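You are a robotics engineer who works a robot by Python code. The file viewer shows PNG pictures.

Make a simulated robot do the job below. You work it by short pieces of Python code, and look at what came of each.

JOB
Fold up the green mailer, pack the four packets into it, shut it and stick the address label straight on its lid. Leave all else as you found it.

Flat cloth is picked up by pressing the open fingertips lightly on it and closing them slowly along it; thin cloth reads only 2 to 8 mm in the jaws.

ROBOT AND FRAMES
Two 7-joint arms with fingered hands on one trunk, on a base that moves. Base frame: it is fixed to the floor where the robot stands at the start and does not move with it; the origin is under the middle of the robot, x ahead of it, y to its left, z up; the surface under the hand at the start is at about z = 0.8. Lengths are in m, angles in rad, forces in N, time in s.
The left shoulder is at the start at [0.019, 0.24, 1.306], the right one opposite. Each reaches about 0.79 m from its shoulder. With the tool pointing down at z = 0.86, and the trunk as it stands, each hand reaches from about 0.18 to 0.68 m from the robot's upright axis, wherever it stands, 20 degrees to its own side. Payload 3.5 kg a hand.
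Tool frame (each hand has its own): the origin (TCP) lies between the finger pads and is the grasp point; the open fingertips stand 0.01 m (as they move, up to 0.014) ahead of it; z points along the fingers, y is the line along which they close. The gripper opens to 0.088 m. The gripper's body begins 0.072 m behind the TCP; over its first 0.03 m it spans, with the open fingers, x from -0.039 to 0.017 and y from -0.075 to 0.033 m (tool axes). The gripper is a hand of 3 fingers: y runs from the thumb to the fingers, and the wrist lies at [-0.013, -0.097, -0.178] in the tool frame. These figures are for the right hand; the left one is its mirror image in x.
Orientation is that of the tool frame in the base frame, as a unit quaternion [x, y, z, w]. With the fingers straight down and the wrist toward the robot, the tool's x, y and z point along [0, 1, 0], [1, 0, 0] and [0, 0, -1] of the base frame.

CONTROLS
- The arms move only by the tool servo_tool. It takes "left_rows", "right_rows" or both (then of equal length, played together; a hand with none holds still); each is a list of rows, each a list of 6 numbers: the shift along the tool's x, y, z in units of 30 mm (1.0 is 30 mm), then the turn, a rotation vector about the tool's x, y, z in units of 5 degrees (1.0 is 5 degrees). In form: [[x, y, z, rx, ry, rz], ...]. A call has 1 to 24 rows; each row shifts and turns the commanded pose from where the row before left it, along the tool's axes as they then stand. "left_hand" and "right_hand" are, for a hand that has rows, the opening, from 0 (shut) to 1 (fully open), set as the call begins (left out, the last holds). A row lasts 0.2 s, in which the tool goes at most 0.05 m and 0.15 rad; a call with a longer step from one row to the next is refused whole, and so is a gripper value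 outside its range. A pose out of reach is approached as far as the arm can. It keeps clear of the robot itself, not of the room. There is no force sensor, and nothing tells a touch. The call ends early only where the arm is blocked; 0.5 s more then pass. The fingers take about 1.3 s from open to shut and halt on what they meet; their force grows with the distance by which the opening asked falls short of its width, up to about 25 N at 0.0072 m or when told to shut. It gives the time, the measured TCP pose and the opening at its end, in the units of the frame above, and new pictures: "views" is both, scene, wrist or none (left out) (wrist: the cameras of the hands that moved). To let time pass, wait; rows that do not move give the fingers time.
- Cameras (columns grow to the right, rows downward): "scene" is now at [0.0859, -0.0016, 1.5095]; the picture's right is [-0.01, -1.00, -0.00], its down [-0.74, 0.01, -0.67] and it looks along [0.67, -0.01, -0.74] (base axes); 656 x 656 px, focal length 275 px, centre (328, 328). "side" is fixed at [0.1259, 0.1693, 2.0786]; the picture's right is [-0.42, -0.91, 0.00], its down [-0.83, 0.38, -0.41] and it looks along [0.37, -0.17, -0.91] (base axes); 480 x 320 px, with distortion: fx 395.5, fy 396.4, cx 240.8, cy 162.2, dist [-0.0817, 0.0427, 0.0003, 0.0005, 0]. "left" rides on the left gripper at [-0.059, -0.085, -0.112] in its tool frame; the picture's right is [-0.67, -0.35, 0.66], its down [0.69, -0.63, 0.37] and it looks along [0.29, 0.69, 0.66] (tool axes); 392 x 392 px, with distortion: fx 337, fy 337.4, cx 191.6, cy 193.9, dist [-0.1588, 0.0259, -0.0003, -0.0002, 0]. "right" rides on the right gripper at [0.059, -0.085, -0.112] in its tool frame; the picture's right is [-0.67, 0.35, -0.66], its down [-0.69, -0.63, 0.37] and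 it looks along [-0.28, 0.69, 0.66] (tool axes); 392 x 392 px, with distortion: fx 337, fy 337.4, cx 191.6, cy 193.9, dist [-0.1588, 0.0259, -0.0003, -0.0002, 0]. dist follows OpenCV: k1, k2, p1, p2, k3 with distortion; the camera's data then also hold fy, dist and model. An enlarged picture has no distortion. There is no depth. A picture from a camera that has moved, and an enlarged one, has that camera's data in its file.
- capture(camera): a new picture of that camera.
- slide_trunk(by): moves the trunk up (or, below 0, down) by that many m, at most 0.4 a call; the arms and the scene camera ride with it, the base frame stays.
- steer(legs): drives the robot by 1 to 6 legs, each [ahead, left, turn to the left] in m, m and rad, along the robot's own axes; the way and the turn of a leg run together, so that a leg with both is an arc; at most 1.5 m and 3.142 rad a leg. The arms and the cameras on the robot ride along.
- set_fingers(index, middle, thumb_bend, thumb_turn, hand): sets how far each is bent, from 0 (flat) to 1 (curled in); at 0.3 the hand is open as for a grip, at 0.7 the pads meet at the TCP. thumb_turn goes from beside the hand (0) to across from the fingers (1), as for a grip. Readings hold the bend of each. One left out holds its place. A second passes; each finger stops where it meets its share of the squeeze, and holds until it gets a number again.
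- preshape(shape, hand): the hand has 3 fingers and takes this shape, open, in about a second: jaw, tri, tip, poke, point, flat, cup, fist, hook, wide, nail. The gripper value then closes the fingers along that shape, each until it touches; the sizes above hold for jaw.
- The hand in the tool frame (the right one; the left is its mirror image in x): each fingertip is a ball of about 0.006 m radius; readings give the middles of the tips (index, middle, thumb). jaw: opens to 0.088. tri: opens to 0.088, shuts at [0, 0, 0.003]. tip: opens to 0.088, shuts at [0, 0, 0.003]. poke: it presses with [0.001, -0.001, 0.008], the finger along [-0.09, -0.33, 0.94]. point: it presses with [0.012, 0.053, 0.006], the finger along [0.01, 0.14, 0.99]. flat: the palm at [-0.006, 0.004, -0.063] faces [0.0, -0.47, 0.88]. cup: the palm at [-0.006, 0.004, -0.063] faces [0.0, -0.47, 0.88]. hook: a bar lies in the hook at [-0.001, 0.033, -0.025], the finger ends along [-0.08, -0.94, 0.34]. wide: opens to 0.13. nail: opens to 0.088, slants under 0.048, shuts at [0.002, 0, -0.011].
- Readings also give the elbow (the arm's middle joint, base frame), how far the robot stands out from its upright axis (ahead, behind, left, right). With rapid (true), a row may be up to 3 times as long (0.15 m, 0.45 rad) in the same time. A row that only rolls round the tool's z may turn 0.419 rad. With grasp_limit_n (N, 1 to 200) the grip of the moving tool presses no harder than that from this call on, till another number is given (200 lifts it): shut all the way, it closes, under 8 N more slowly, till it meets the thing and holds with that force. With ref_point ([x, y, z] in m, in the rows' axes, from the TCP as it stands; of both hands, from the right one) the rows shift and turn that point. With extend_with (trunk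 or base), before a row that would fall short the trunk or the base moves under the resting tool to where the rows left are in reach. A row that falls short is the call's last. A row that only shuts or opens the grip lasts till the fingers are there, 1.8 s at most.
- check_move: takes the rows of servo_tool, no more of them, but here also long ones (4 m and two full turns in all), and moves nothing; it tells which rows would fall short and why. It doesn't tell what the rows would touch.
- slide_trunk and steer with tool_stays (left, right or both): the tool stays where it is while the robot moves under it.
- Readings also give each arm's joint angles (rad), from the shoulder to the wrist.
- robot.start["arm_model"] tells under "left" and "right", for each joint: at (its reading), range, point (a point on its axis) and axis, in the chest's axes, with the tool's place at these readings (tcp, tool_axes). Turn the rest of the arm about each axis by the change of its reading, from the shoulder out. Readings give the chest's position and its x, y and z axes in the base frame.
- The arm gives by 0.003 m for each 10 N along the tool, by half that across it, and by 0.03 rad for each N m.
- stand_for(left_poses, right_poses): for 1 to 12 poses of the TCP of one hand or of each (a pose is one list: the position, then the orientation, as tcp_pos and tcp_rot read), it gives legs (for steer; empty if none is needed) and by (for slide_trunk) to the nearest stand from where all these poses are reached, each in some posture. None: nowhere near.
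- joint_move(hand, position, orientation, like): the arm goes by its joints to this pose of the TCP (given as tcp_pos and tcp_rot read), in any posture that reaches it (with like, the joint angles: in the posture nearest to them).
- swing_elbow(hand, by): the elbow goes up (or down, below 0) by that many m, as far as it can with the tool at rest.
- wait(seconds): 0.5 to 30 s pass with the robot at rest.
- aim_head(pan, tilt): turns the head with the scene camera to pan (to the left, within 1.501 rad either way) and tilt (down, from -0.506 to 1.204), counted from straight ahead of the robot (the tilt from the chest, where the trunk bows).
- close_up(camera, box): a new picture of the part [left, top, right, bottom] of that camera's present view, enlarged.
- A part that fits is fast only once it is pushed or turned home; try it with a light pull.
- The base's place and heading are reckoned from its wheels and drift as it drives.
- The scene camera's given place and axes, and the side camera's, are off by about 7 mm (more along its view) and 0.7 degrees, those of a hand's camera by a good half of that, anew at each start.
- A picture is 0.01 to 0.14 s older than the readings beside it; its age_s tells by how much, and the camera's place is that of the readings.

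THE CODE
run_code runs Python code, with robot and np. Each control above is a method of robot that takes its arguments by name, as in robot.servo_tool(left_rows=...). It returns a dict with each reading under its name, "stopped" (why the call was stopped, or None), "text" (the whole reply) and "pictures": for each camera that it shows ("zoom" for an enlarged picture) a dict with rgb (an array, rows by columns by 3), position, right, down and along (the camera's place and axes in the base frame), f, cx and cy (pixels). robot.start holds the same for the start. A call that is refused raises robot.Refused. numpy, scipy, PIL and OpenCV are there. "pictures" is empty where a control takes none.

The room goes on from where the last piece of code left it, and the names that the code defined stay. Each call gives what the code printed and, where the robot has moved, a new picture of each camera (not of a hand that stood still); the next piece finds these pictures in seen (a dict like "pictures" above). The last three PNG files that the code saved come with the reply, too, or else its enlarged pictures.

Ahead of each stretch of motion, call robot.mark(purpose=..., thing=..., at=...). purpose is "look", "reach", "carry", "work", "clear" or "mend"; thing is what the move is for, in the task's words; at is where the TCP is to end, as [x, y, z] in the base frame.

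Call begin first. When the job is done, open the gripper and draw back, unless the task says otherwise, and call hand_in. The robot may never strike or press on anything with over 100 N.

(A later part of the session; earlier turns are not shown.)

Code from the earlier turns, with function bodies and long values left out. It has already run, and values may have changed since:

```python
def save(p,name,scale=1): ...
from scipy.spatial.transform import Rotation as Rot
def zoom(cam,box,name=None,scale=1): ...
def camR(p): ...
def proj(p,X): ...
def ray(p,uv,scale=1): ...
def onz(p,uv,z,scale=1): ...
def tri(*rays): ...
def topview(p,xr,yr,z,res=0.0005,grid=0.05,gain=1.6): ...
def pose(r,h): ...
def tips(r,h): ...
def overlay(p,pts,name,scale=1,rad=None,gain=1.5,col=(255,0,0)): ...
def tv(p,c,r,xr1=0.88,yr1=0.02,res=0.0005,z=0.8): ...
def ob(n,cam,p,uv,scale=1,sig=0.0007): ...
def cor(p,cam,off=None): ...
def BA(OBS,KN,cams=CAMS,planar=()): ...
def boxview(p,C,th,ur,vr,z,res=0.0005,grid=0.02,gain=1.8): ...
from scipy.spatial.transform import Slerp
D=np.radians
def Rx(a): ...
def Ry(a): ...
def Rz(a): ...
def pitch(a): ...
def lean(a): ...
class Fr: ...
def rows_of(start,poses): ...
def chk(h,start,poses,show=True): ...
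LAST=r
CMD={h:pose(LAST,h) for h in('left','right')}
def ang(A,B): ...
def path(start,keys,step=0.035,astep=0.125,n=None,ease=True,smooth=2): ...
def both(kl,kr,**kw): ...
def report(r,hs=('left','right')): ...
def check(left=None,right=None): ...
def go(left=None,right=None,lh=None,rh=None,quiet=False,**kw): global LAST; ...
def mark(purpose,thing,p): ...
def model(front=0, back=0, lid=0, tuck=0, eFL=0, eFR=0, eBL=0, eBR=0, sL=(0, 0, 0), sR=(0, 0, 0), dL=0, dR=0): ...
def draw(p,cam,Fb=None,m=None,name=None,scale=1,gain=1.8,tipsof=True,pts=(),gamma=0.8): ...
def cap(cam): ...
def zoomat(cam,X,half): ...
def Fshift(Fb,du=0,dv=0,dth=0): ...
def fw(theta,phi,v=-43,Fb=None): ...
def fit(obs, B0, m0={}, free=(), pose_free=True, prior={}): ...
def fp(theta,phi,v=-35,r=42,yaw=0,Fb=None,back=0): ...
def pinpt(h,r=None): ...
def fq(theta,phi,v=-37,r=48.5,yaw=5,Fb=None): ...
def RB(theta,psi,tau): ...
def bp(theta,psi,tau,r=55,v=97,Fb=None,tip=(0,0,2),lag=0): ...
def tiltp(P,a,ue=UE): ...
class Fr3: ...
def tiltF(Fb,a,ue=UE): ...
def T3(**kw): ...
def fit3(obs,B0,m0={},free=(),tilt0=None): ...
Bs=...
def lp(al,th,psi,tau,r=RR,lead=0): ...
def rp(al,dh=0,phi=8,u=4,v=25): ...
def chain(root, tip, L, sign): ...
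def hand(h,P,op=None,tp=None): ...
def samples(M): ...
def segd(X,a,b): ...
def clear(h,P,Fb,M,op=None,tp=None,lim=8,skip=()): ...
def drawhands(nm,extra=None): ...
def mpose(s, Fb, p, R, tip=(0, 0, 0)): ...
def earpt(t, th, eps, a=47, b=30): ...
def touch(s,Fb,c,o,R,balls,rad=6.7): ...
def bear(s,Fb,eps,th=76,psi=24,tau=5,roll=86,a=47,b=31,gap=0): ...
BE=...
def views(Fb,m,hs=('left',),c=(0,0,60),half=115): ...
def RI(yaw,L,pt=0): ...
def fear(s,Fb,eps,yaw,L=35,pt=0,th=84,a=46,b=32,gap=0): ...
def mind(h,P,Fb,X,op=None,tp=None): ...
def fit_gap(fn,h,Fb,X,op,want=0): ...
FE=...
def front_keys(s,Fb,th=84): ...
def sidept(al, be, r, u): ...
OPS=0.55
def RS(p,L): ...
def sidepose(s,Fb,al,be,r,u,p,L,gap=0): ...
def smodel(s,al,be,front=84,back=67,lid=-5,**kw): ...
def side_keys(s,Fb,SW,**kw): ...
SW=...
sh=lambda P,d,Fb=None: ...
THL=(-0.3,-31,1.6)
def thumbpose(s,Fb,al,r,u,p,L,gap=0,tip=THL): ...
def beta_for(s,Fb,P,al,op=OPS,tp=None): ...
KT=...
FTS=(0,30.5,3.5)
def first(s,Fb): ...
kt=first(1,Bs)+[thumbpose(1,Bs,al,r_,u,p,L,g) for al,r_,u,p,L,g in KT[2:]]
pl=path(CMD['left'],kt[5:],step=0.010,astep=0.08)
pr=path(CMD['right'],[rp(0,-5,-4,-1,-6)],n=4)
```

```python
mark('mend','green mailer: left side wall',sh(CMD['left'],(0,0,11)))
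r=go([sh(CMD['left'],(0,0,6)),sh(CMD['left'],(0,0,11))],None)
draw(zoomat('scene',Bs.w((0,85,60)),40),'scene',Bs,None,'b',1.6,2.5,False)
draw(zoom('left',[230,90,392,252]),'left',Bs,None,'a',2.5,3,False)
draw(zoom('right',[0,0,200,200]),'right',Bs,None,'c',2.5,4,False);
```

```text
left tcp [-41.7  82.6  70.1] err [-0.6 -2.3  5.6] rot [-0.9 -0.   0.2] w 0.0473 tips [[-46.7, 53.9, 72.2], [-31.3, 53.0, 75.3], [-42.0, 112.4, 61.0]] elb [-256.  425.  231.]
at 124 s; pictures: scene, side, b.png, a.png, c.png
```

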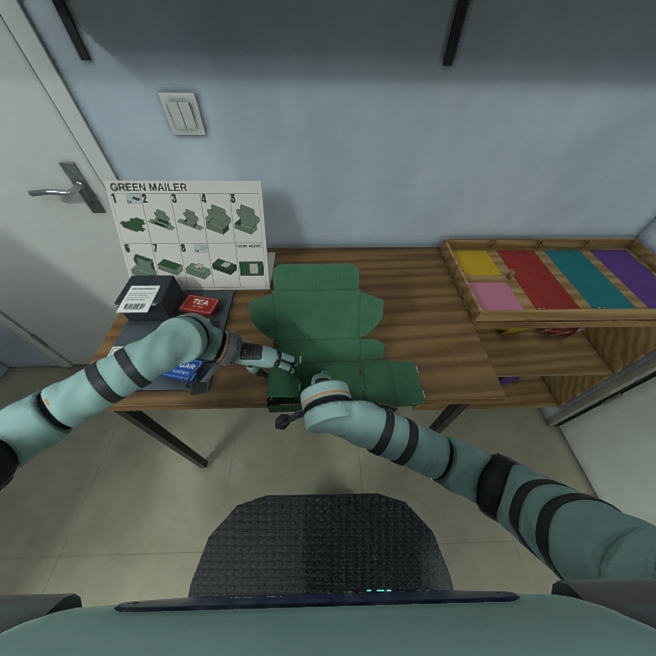

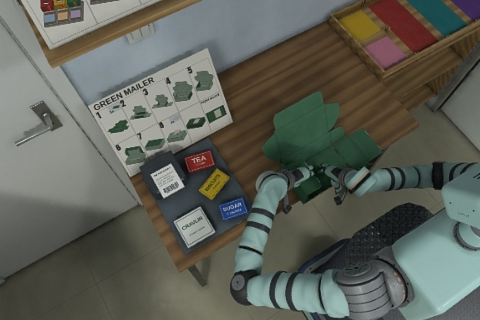

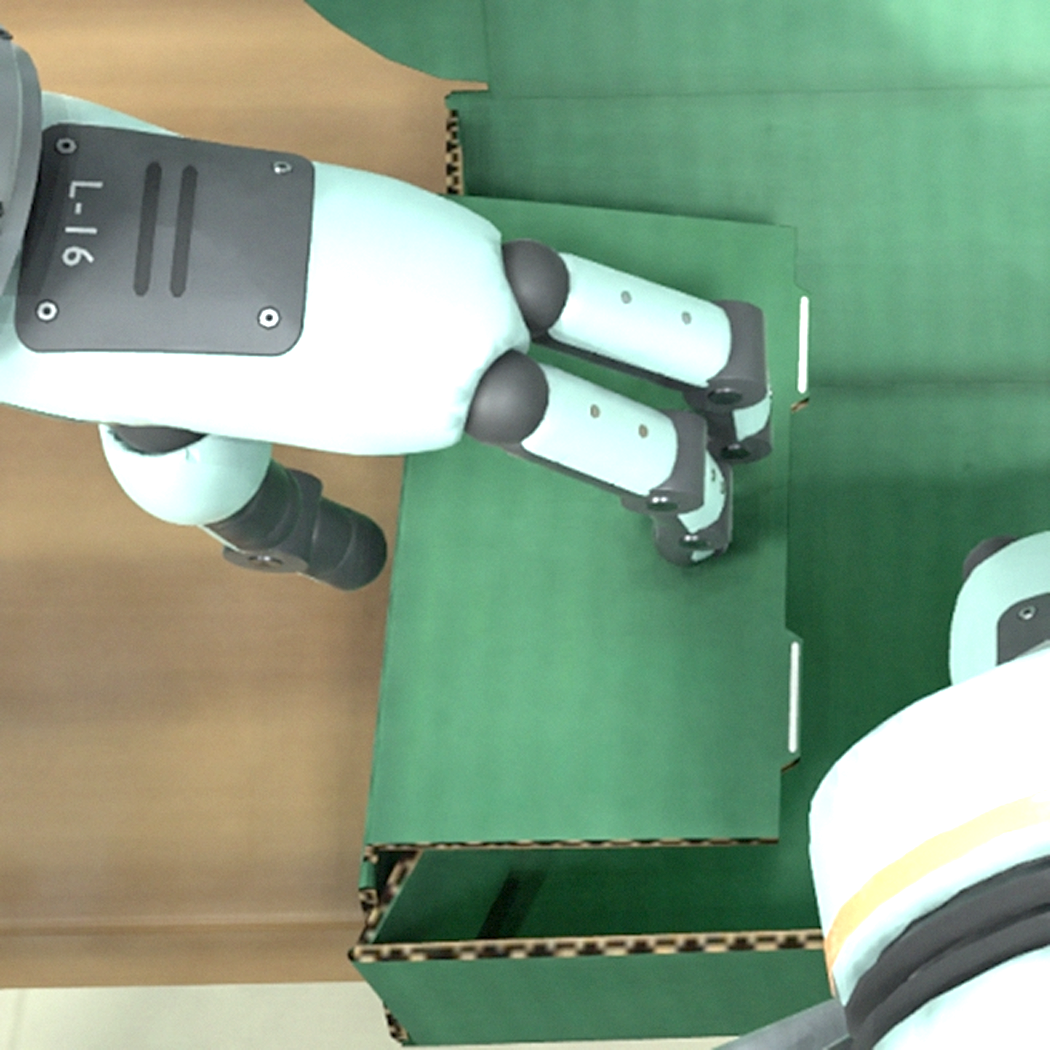

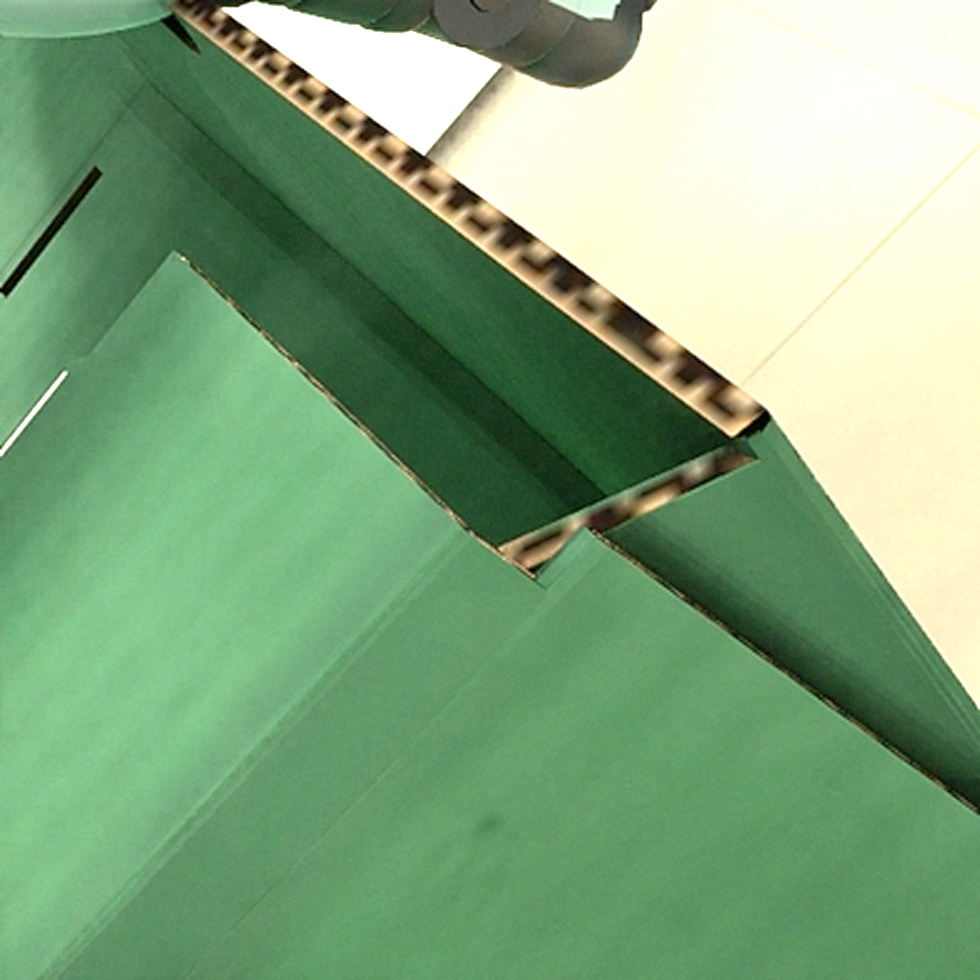

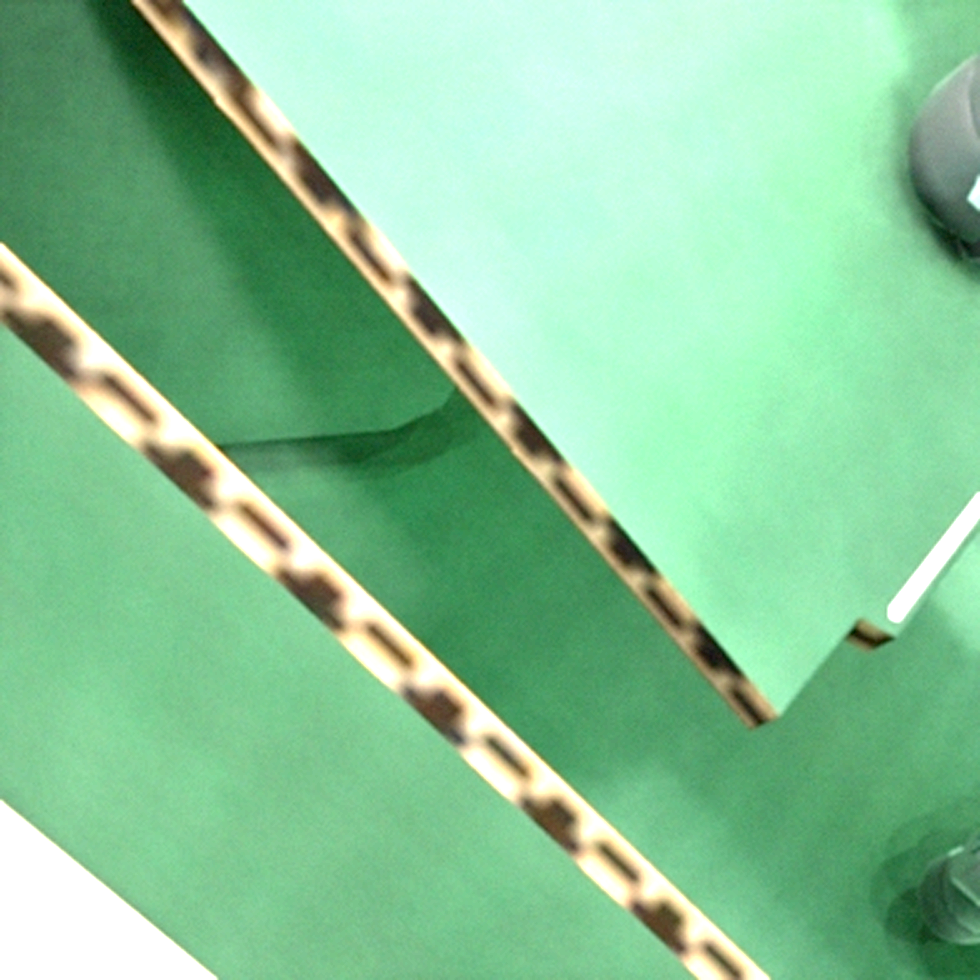

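```python
def bpin(s,Fb,th,psi=24,tau=4,r=53,v=93,out=0,tip=(0,0,3)):
    R=RB(th,psi,tau); p=np.array([64+r*np.cos(D(th)),v,0.8+r*np.sin(D(th))])-R[:,2]*out
    return mpose(s,Fb,p,R,tip)
Mnow=smodel(1,92,95,front=80,back=67,eFR=-10,eBR=-4,eFL=115)
g=bpin(-1,Bs,68); pre=bpin(-1,Bs,68,out=70)
Ra=Bs.R.T@CMD['right'][1]; Rb=Bs.R.T@pre[1]; sl=Slerp([0,1],Rot.from_matrix([Ra,Rb]))
kr=[Bs.pose((-56,-12,50),Ra),Bs.pose((-48,-45,92),sl(0.15).as_matrix()),Bs.pose((10,-140,105),sl(0.55).as_matrix()),Bs.pose((70,-175,88),sl(0.92).as_matrix()),pre]
pr=path(CMD['right'],kr,step=0.033,astep=0.13); pr2=path(pre,[g],step=0.022)
for i,P in enumerate(pr+pr2): print(np.round(Bs.b(P[0])),clear('right',P,Bs,Mnow,op=1 if i<4 else (0.7 if i<7 else 0.42),lim=6,skip=('base',)))
check(None,pr+pr2+[bpin(-1,Bs,90)])
```

```text
[-53.  -8.  24.] [(6, 'th0', 'front')]
[-55. -14.  53.] []
[-51. -33.  77.] []
[-43. -54.  93.] []
[-28. -77.  96.] []
[ -14. -101.  100.] []
[   1. -125.  103.] []
[  16. -143.  103.] []
[  32. -153.   99.] []
[  48. -162.   94.] []
[  65. -172.   90.] []
[  87. -166.   81.] []
[ 100. -160.   75.] []
[  98. -152.   72.] []
[  94. -136.   66.] []
[  90. -120.   60.] []
[  86. -104.   54.] []
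[ 85. -96.  51.] []
CHECK: every row is in reach
at 126 s; pictures: scene, side
```

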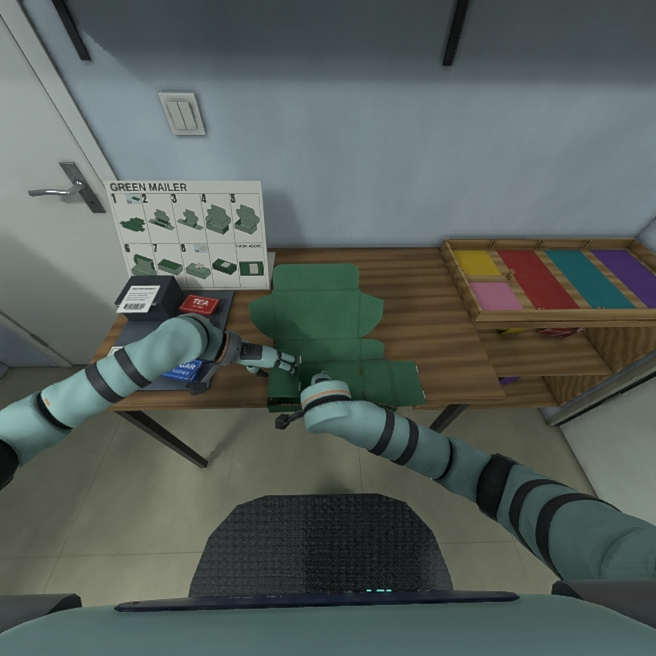

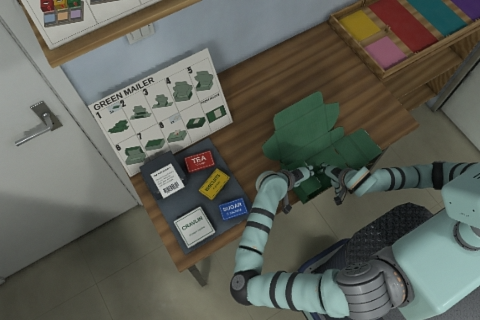

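```python
import inspect
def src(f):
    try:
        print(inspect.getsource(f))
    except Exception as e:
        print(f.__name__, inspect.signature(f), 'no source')
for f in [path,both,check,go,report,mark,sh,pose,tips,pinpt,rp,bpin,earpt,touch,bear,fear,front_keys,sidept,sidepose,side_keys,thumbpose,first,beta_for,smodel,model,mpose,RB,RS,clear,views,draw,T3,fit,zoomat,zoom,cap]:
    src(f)
print('KT',KT); print('BE',BE); print('FE',FE); print('SW',SW)
```

```text
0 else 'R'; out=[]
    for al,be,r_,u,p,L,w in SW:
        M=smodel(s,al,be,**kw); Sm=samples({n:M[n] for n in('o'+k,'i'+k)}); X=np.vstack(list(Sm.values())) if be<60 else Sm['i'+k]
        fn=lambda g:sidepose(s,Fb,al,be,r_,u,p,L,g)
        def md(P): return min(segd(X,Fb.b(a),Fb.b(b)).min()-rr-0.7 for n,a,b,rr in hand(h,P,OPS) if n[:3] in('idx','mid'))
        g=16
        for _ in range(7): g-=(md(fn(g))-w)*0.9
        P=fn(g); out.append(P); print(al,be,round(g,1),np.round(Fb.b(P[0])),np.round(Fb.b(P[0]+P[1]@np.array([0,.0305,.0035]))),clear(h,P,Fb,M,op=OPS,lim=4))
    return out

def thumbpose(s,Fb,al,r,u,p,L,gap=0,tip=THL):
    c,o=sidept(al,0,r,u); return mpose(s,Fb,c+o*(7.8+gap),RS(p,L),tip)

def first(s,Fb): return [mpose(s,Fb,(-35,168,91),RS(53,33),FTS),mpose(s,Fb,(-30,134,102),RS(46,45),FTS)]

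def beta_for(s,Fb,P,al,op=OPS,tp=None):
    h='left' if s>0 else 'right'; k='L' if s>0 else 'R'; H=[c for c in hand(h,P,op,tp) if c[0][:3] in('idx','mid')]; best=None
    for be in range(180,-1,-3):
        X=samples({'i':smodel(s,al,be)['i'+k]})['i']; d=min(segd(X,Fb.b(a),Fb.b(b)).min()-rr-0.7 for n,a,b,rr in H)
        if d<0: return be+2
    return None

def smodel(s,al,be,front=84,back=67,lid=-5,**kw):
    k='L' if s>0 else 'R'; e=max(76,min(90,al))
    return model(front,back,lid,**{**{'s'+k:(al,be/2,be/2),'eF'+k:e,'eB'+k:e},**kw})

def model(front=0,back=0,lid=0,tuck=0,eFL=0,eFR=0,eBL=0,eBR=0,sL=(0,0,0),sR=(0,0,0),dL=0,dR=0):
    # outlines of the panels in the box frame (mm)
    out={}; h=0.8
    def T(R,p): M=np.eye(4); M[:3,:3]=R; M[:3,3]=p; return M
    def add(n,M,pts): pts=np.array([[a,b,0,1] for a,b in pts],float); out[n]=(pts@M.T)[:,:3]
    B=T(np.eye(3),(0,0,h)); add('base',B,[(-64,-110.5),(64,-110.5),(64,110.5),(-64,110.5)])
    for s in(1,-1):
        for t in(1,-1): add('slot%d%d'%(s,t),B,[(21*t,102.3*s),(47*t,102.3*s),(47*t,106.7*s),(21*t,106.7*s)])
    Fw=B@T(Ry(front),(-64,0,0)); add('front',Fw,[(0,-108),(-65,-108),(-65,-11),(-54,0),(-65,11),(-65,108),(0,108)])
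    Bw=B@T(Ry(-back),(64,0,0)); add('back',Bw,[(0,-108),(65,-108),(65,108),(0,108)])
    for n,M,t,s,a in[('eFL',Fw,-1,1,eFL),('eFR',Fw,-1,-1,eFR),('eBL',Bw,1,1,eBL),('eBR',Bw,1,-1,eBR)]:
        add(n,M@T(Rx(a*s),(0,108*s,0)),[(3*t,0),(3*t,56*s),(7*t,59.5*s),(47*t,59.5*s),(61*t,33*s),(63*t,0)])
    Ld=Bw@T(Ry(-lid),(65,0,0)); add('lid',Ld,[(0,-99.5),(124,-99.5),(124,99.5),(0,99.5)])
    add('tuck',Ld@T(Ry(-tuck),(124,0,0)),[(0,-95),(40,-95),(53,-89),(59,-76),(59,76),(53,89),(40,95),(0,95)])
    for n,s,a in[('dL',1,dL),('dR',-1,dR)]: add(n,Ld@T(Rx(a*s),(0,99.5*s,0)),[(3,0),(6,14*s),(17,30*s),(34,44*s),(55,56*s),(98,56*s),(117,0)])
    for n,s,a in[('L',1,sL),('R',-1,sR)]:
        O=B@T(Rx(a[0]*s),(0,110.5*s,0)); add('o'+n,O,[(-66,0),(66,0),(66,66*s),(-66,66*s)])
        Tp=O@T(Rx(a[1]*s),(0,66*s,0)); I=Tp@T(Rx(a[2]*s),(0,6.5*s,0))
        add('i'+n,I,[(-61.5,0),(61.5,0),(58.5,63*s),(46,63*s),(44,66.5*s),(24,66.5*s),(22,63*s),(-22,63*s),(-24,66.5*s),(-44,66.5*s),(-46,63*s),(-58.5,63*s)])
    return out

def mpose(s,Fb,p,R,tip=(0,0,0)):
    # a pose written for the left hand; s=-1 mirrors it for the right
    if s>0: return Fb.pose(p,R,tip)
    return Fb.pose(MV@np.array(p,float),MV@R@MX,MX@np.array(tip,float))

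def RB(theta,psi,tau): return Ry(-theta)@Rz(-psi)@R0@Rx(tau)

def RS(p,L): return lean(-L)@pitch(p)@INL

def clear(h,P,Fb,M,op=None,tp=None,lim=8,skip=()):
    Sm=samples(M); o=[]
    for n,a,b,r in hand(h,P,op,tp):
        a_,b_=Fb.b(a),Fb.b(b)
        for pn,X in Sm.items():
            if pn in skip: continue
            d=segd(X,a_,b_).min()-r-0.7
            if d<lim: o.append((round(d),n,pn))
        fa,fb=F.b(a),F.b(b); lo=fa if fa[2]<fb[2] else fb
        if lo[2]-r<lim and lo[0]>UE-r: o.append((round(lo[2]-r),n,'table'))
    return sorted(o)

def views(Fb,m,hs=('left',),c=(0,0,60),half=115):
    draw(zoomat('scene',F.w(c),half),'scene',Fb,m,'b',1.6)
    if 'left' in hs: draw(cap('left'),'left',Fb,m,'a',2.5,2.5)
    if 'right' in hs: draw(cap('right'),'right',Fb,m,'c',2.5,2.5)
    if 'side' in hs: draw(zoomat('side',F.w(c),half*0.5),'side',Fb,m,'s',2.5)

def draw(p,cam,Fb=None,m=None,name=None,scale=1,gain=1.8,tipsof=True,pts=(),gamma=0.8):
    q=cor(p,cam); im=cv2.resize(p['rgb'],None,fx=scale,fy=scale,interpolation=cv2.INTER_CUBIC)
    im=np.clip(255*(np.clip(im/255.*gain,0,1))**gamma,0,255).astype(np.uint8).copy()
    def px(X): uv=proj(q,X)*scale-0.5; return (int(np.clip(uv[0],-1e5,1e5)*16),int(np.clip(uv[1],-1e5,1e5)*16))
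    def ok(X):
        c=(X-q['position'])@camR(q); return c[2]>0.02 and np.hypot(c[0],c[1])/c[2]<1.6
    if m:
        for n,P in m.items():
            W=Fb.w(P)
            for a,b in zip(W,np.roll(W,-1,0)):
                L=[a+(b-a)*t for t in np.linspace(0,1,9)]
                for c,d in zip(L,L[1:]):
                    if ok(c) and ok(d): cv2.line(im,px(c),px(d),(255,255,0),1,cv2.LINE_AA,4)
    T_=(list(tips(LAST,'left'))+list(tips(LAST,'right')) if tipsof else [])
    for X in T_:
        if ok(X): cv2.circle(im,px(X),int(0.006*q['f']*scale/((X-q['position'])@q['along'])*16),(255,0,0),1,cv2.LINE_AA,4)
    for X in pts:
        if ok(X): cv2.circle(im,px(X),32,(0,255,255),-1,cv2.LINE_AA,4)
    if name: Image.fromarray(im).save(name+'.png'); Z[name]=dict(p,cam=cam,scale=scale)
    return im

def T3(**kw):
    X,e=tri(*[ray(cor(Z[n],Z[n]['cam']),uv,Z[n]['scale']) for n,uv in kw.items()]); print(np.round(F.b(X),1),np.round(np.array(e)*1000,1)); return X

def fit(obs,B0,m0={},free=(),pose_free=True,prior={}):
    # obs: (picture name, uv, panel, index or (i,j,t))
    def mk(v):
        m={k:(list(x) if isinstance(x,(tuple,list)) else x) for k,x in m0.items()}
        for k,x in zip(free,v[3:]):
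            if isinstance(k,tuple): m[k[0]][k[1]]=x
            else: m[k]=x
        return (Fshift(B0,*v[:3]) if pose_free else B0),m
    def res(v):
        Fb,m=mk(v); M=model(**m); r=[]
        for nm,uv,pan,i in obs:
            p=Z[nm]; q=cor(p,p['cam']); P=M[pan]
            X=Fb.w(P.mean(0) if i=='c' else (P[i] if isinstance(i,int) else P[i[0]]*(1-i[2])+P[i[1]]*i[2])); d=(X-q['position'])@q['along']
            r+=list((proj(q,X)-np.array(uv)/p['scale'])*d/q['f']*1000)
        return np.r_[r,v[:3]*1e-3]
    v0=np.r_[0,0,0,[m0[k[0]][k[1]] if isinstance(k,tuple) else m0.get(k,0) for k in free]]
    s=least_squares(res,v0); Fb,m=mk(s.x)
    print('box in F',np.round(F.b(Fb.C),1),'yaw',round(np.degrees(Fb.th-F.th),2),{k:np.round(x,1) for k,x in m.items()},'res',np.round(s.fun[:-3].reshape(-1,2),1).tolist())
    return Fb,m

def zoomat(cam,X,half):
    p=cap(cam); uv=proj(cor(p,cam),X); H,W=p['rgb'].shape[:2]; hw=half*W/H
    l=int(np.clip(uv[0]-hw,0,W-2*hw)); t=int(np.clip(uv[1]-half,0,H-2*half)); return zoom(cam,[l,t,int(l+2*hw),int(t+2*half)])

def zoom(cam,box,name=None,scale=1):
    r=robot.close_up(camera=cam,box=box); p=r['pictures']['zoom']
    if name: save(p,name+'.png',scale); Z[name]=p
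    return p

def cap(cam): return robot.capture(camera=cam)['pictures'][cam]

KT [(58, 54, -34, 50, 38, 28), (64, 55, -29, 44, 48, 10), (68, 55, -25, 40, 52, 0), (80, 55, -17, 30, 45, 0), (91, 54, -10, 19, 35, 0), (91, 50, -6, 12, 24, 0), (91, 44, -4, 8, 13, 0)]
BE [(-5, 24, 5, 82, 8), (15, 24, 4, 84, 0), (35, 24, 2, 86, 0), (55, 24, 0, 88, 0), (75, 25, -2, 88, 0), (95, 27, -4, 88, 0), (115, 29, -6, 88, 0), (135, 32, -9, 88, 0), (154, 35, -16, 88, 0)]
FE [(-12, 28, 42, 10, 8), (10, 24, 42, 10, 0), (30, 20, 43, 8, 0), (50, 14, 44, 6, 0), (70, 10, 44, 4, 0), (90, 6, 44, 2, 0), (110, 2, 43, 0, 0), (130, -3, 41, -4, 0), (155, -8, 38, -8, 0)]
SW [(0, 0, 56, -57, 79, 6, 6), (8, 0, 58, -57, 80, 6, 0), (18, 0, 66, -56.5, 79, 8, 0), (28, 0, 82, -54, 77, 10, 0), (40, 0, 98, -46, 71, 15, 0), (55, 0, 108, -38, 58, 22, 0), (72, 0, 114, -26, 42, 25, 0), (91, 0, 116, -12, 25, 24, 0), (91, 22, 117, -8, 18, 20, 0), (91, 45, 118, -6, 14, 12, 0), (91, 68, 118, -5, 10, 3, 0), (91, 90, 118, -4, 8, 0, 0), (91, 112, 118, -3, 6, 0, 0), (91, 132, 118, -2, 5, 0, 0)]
at 126 s; pictures: none, as the robot has not moved
```

```python
m=smodel(1,93,95,front=82,back=67,eFR=-10,eBR=-4)
views(Bs,m,hs=('left','right'),c=(-37,0,50),half=130)
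print(np.round(Bs.b(CMD['left'][0]),1),np.round(Bs.b(CMD['right'][0]),1))
print(len(pr),len(pr2))
print(np.round(Bs.b(g[0]),1))
for n in ['INL','HANG','DOWN','R0','THL','FTS','MV','MX']:
    print(n,np.round(globals()[n],3).tolist())
```

```text
[-3.9 87.7 64.5] [-50.7  -6.    8.5]
13 5
[ 84.5 -95.7  51. ]
INL [[1.0, 0.0, 0.0], [0.0, -1.0, 0.0], [0.0, 0.0, -1.0]]
HANG [[-1.0, 0.0, 0.0], [0.0, 1.0, 0.0], [0.0, 0.0, -1.0]]
DOWN [[0.0, 1.0, 0.0], [1.0, 0.0, 0.0], [0.0, 0.0, -1.0]]
R0 [[-1.0, 0.0, 0.0], [0.0, 0.0, -1.0], [-0.0, -1.0, -0.0]]
THL [-0.3, -31.0, 1.6]
FTS [0.0, 30.5, 3.5]
MV [[1.0, 0.0, 0.0], [0.0, -1.0, 0.0], [0.0, 0.0, 1.0]]
MX [[-1.0, 0.0, 0.0], [0.0, 1.0, 0.0], [0.0, 0.0, 1.0]]
at 132 s; pictures: b.png, a.png, c.png
```

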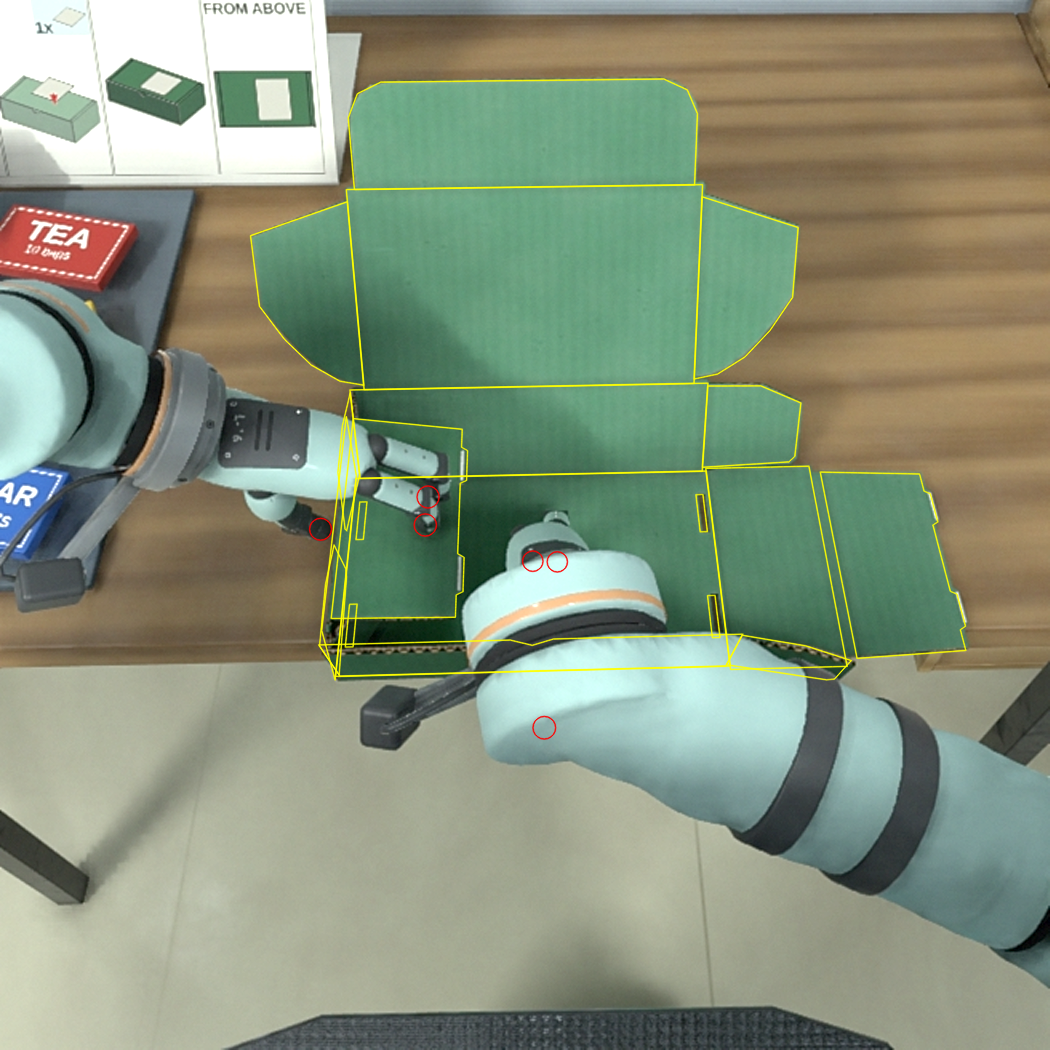

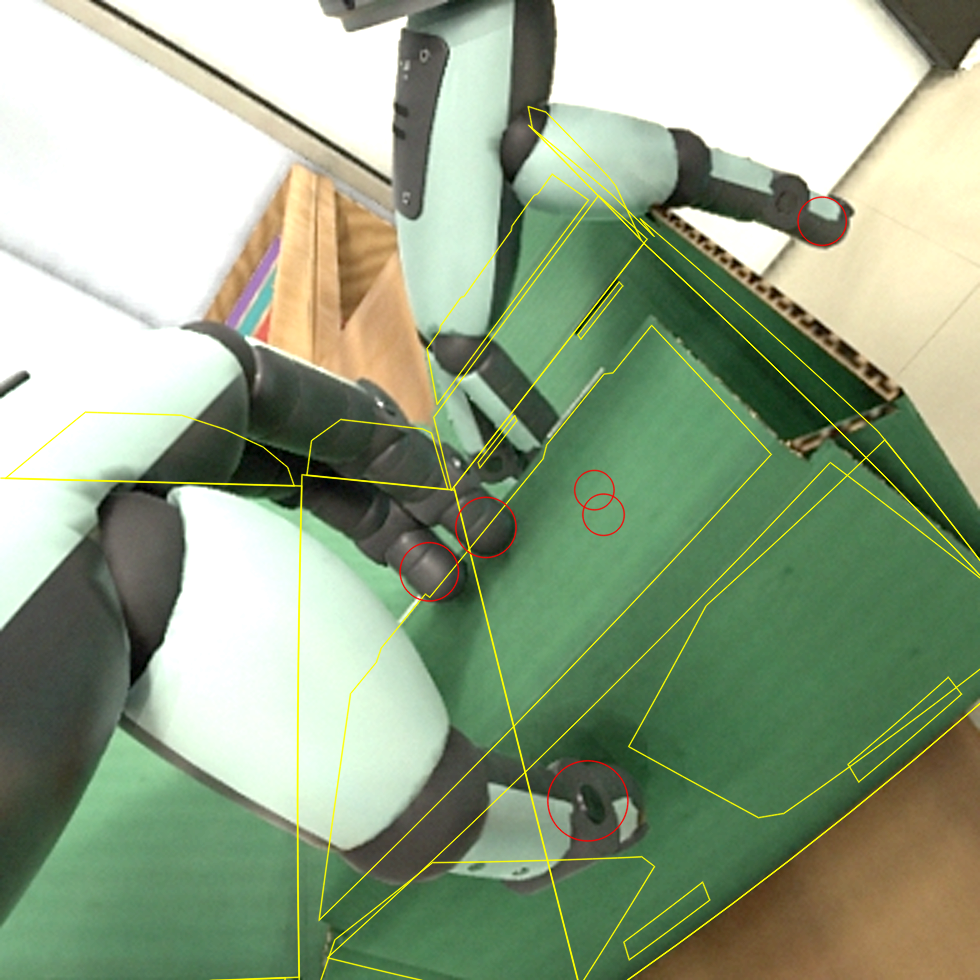

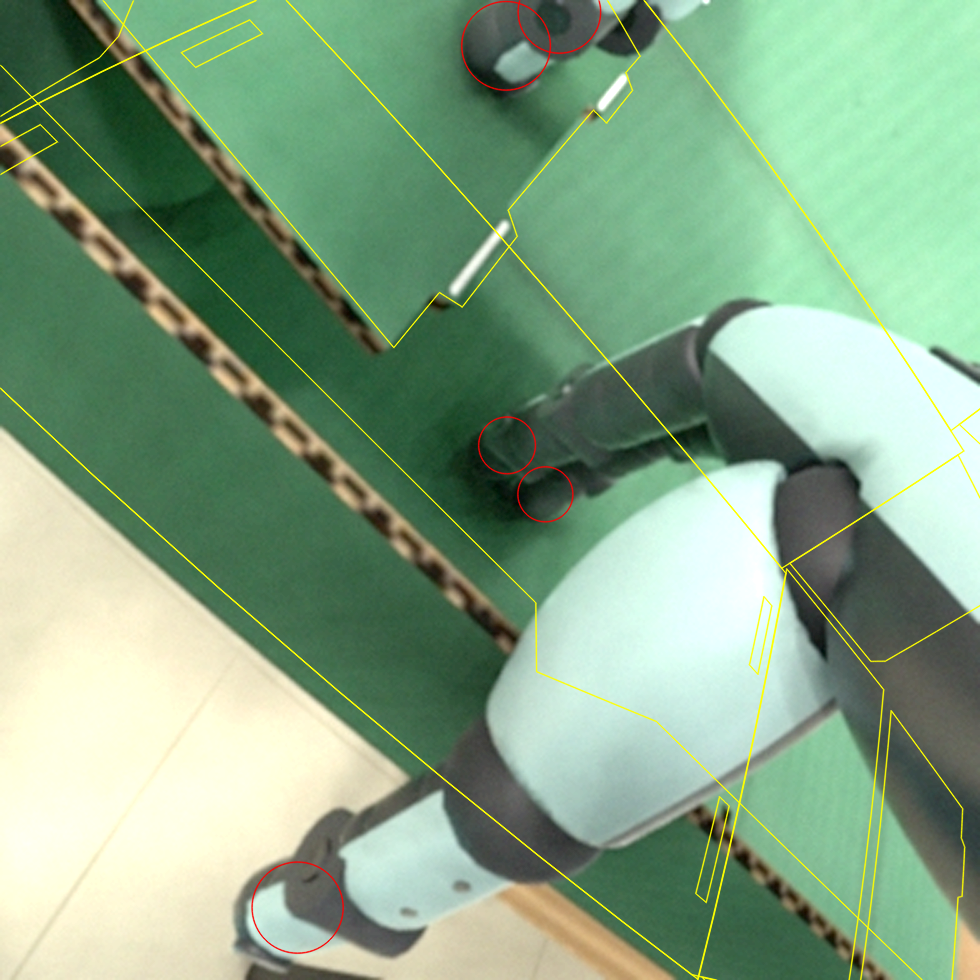

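```python
print([np.round(Bs.b(p[0])).tolist() for p in pr])
mark('mend','back wall of the green mailer',g)
go(right=pr[:4],quiet=True)
go(right=pr[4:],rh=0.42)
m=smodel(1,93,95,front=78,back=67,eFR=-10,eBR=-4)
views(Bs,m,hs=('left','right'),c=(-37,0,50),half=130)
report(LAST)
```

```text
[[-53.0, -8.0, 24.0], [-55.0, -14.0, 53.0], [-51.0, -33.0, 77.0], [-43.0, -54.0, 93.0], [-28.0, -77.0, 96.0], [-14.0, -101.0, 100.0], [1.0, -125.0, 103.0], [16.0, -143.0, 103.0], [32.0, -153.0, 99.0], [48.0, -162.0, 94.0], [65.0, -172.0, 90.0], [87.0, -166.0, 81.0], [100.0, -160.0, 75.0]]
right tcp [  64.3 -162.4   78.4] err [ 0.7 -0.5  2.9] rot [-0. -0. -0.] w 0.036 tips [[87.6, -155.8, 71.8], [83.4, -161.9, 59.8], [41.9, -162.8, 86.6]] elb [-278. -346.  150.]
left tcp [-40.5  83.1  69.4] err [ 0.6 -1.8  4.9] rot [-0.8  0.1 -0.2] w 0.0487 tips [[-44.4, 53.4, 71.8], [-31.0, 53.7, 75.4], [-40.7, 112.9, 60.4]] elb [-257.  425.  230.]
right tcp [  64.3 -162.4   78.4] err [ 0.7 -0.5  2.9] rot [-0. -0. -0.] w 0.036 tips [[87.6, -155.8, 71.8], [83.4, -161.9, 59.8], [41.9, -162.8, 86.6]] elb [-278. -346.  150.]
at 137 s; pictures: scene, right, side, b.png, a.png, c.png
```

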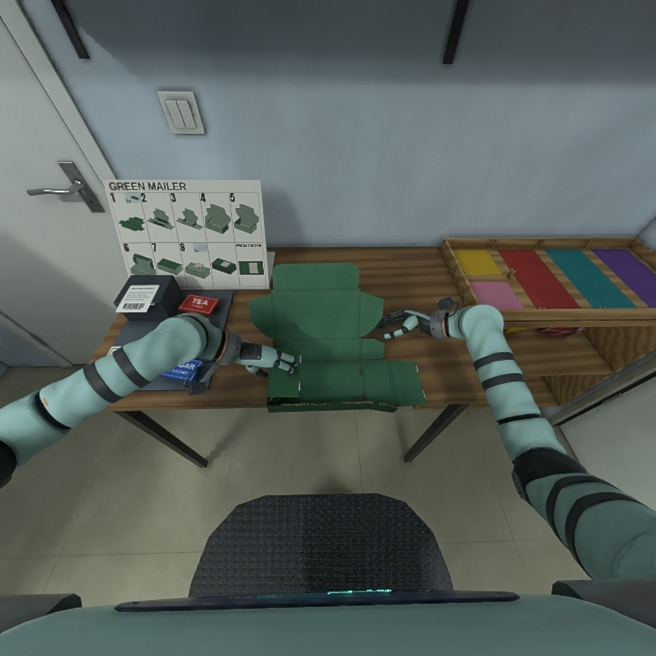

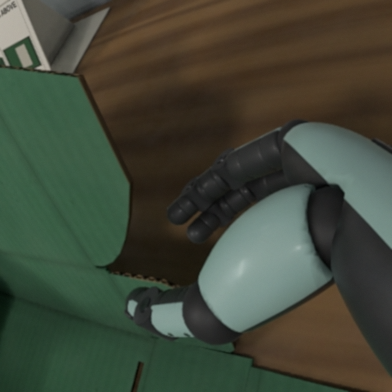

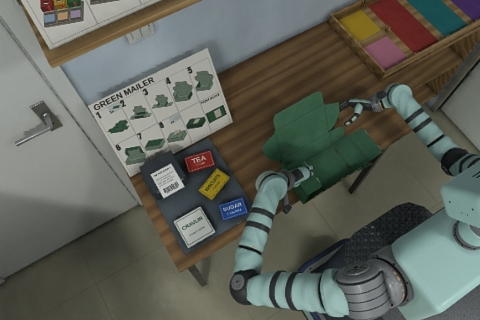

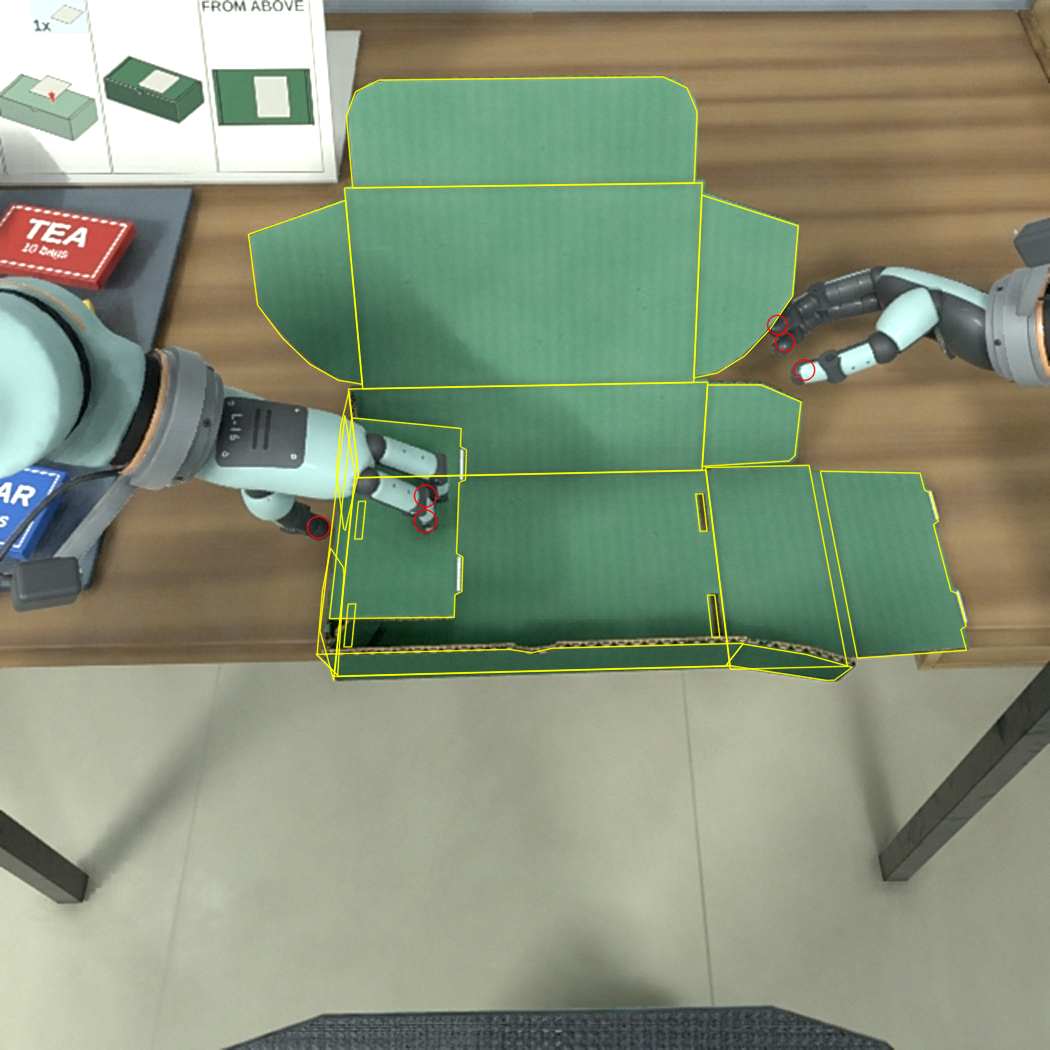

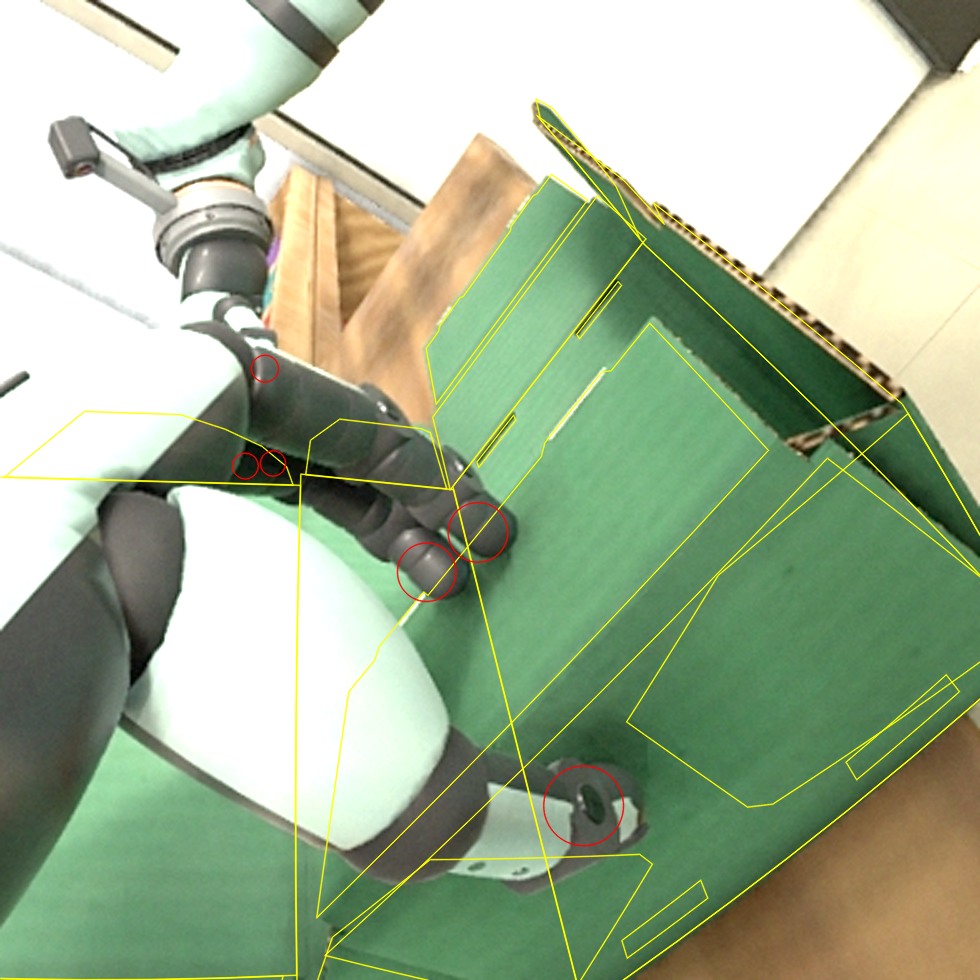

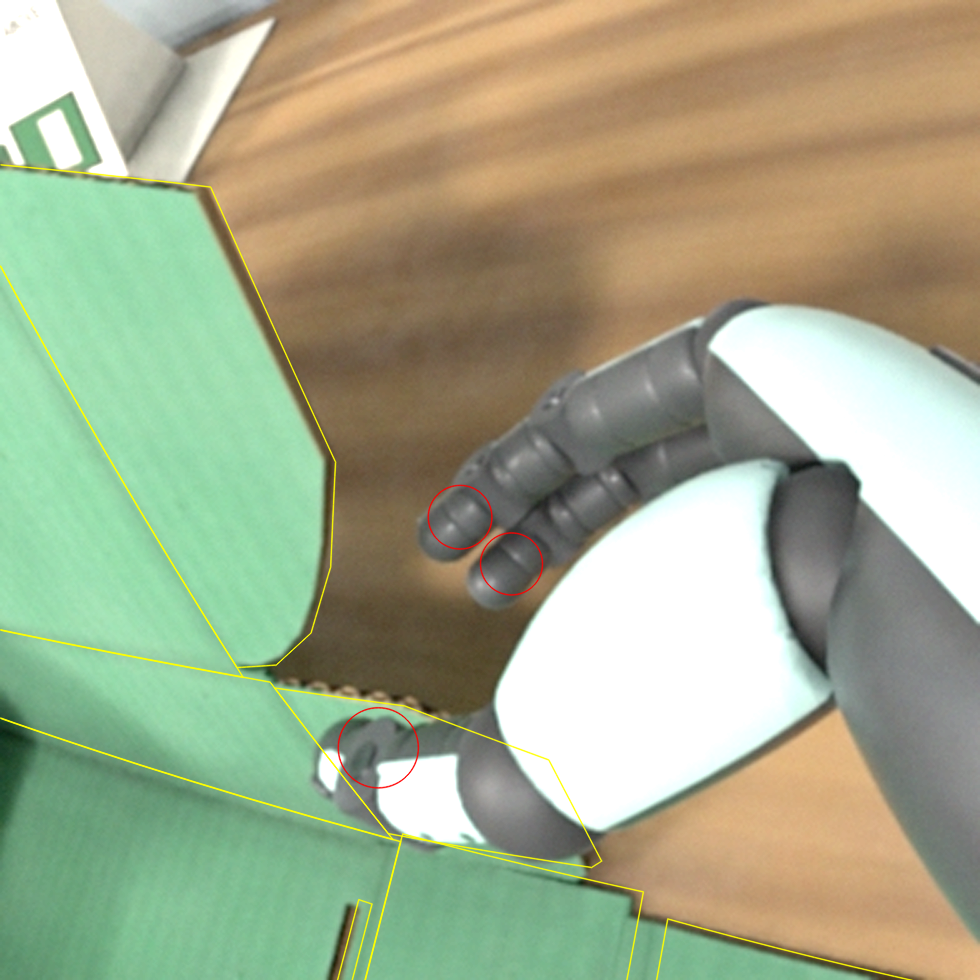

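```python
go(right=pr2)
go(right=[CMD['right']],rh=0.0)
print(pinpt('right'))
m=smodel(1,93,95,front=80,back=68,eFR=-10,eBR=-4)
views(Bs,m,hs=('left','right'),c=(-37,0,50),half=130)
report(LAST)
```

```text
right tcp [ 48.5 -97.7  52. ] err [0.4 0.5 1. ] rot [-0.3 -0.2 -0.1] w 0.036 tips [[71.9, -91.1, 45.5], [67.6, -97.2, 33.5], [26.0, -98.1, 60.1]] elb [-292. -316.  136.]
right tcp [ 49.7 -98.3  52.4] err [ 1.6 -0.1  1.4] rot [-0.1 -0.1 -0.2] w 0.0032 tips [[57.8, -93.6, 51.8], [52.9, -98.1, 42.1], [47.8, -97.3, 54.3]] elb [-292. -314.  134.]
[-0.225  2.475  1.75 ]
left tcp [-40.3  83.2  68.9] err [ 0.8 -1.6  4.4] rot [-0.8  0.1 -0.2] w 0.0484 tips [[-45.0, 53.2, 71.9], [-30.8, 53.8, 74.9], [-40.4, 113.1, 59.9]] elb [-257.  425.  230.]
right tcp [ 49.7 -98.3  52.4] err [ 1.6 -0.1  1.4] rot [-0.1 -0.1 -0.2] w 0.0032 tips [[57.8, -93.6, 51.8], [52.9, -98.1, 42.1], [47.8, -97.3, 54.3]] elb [-292. -314.  134.]
at 141 s; pictures: scene, right, side, b.png, a.png, c.png
```

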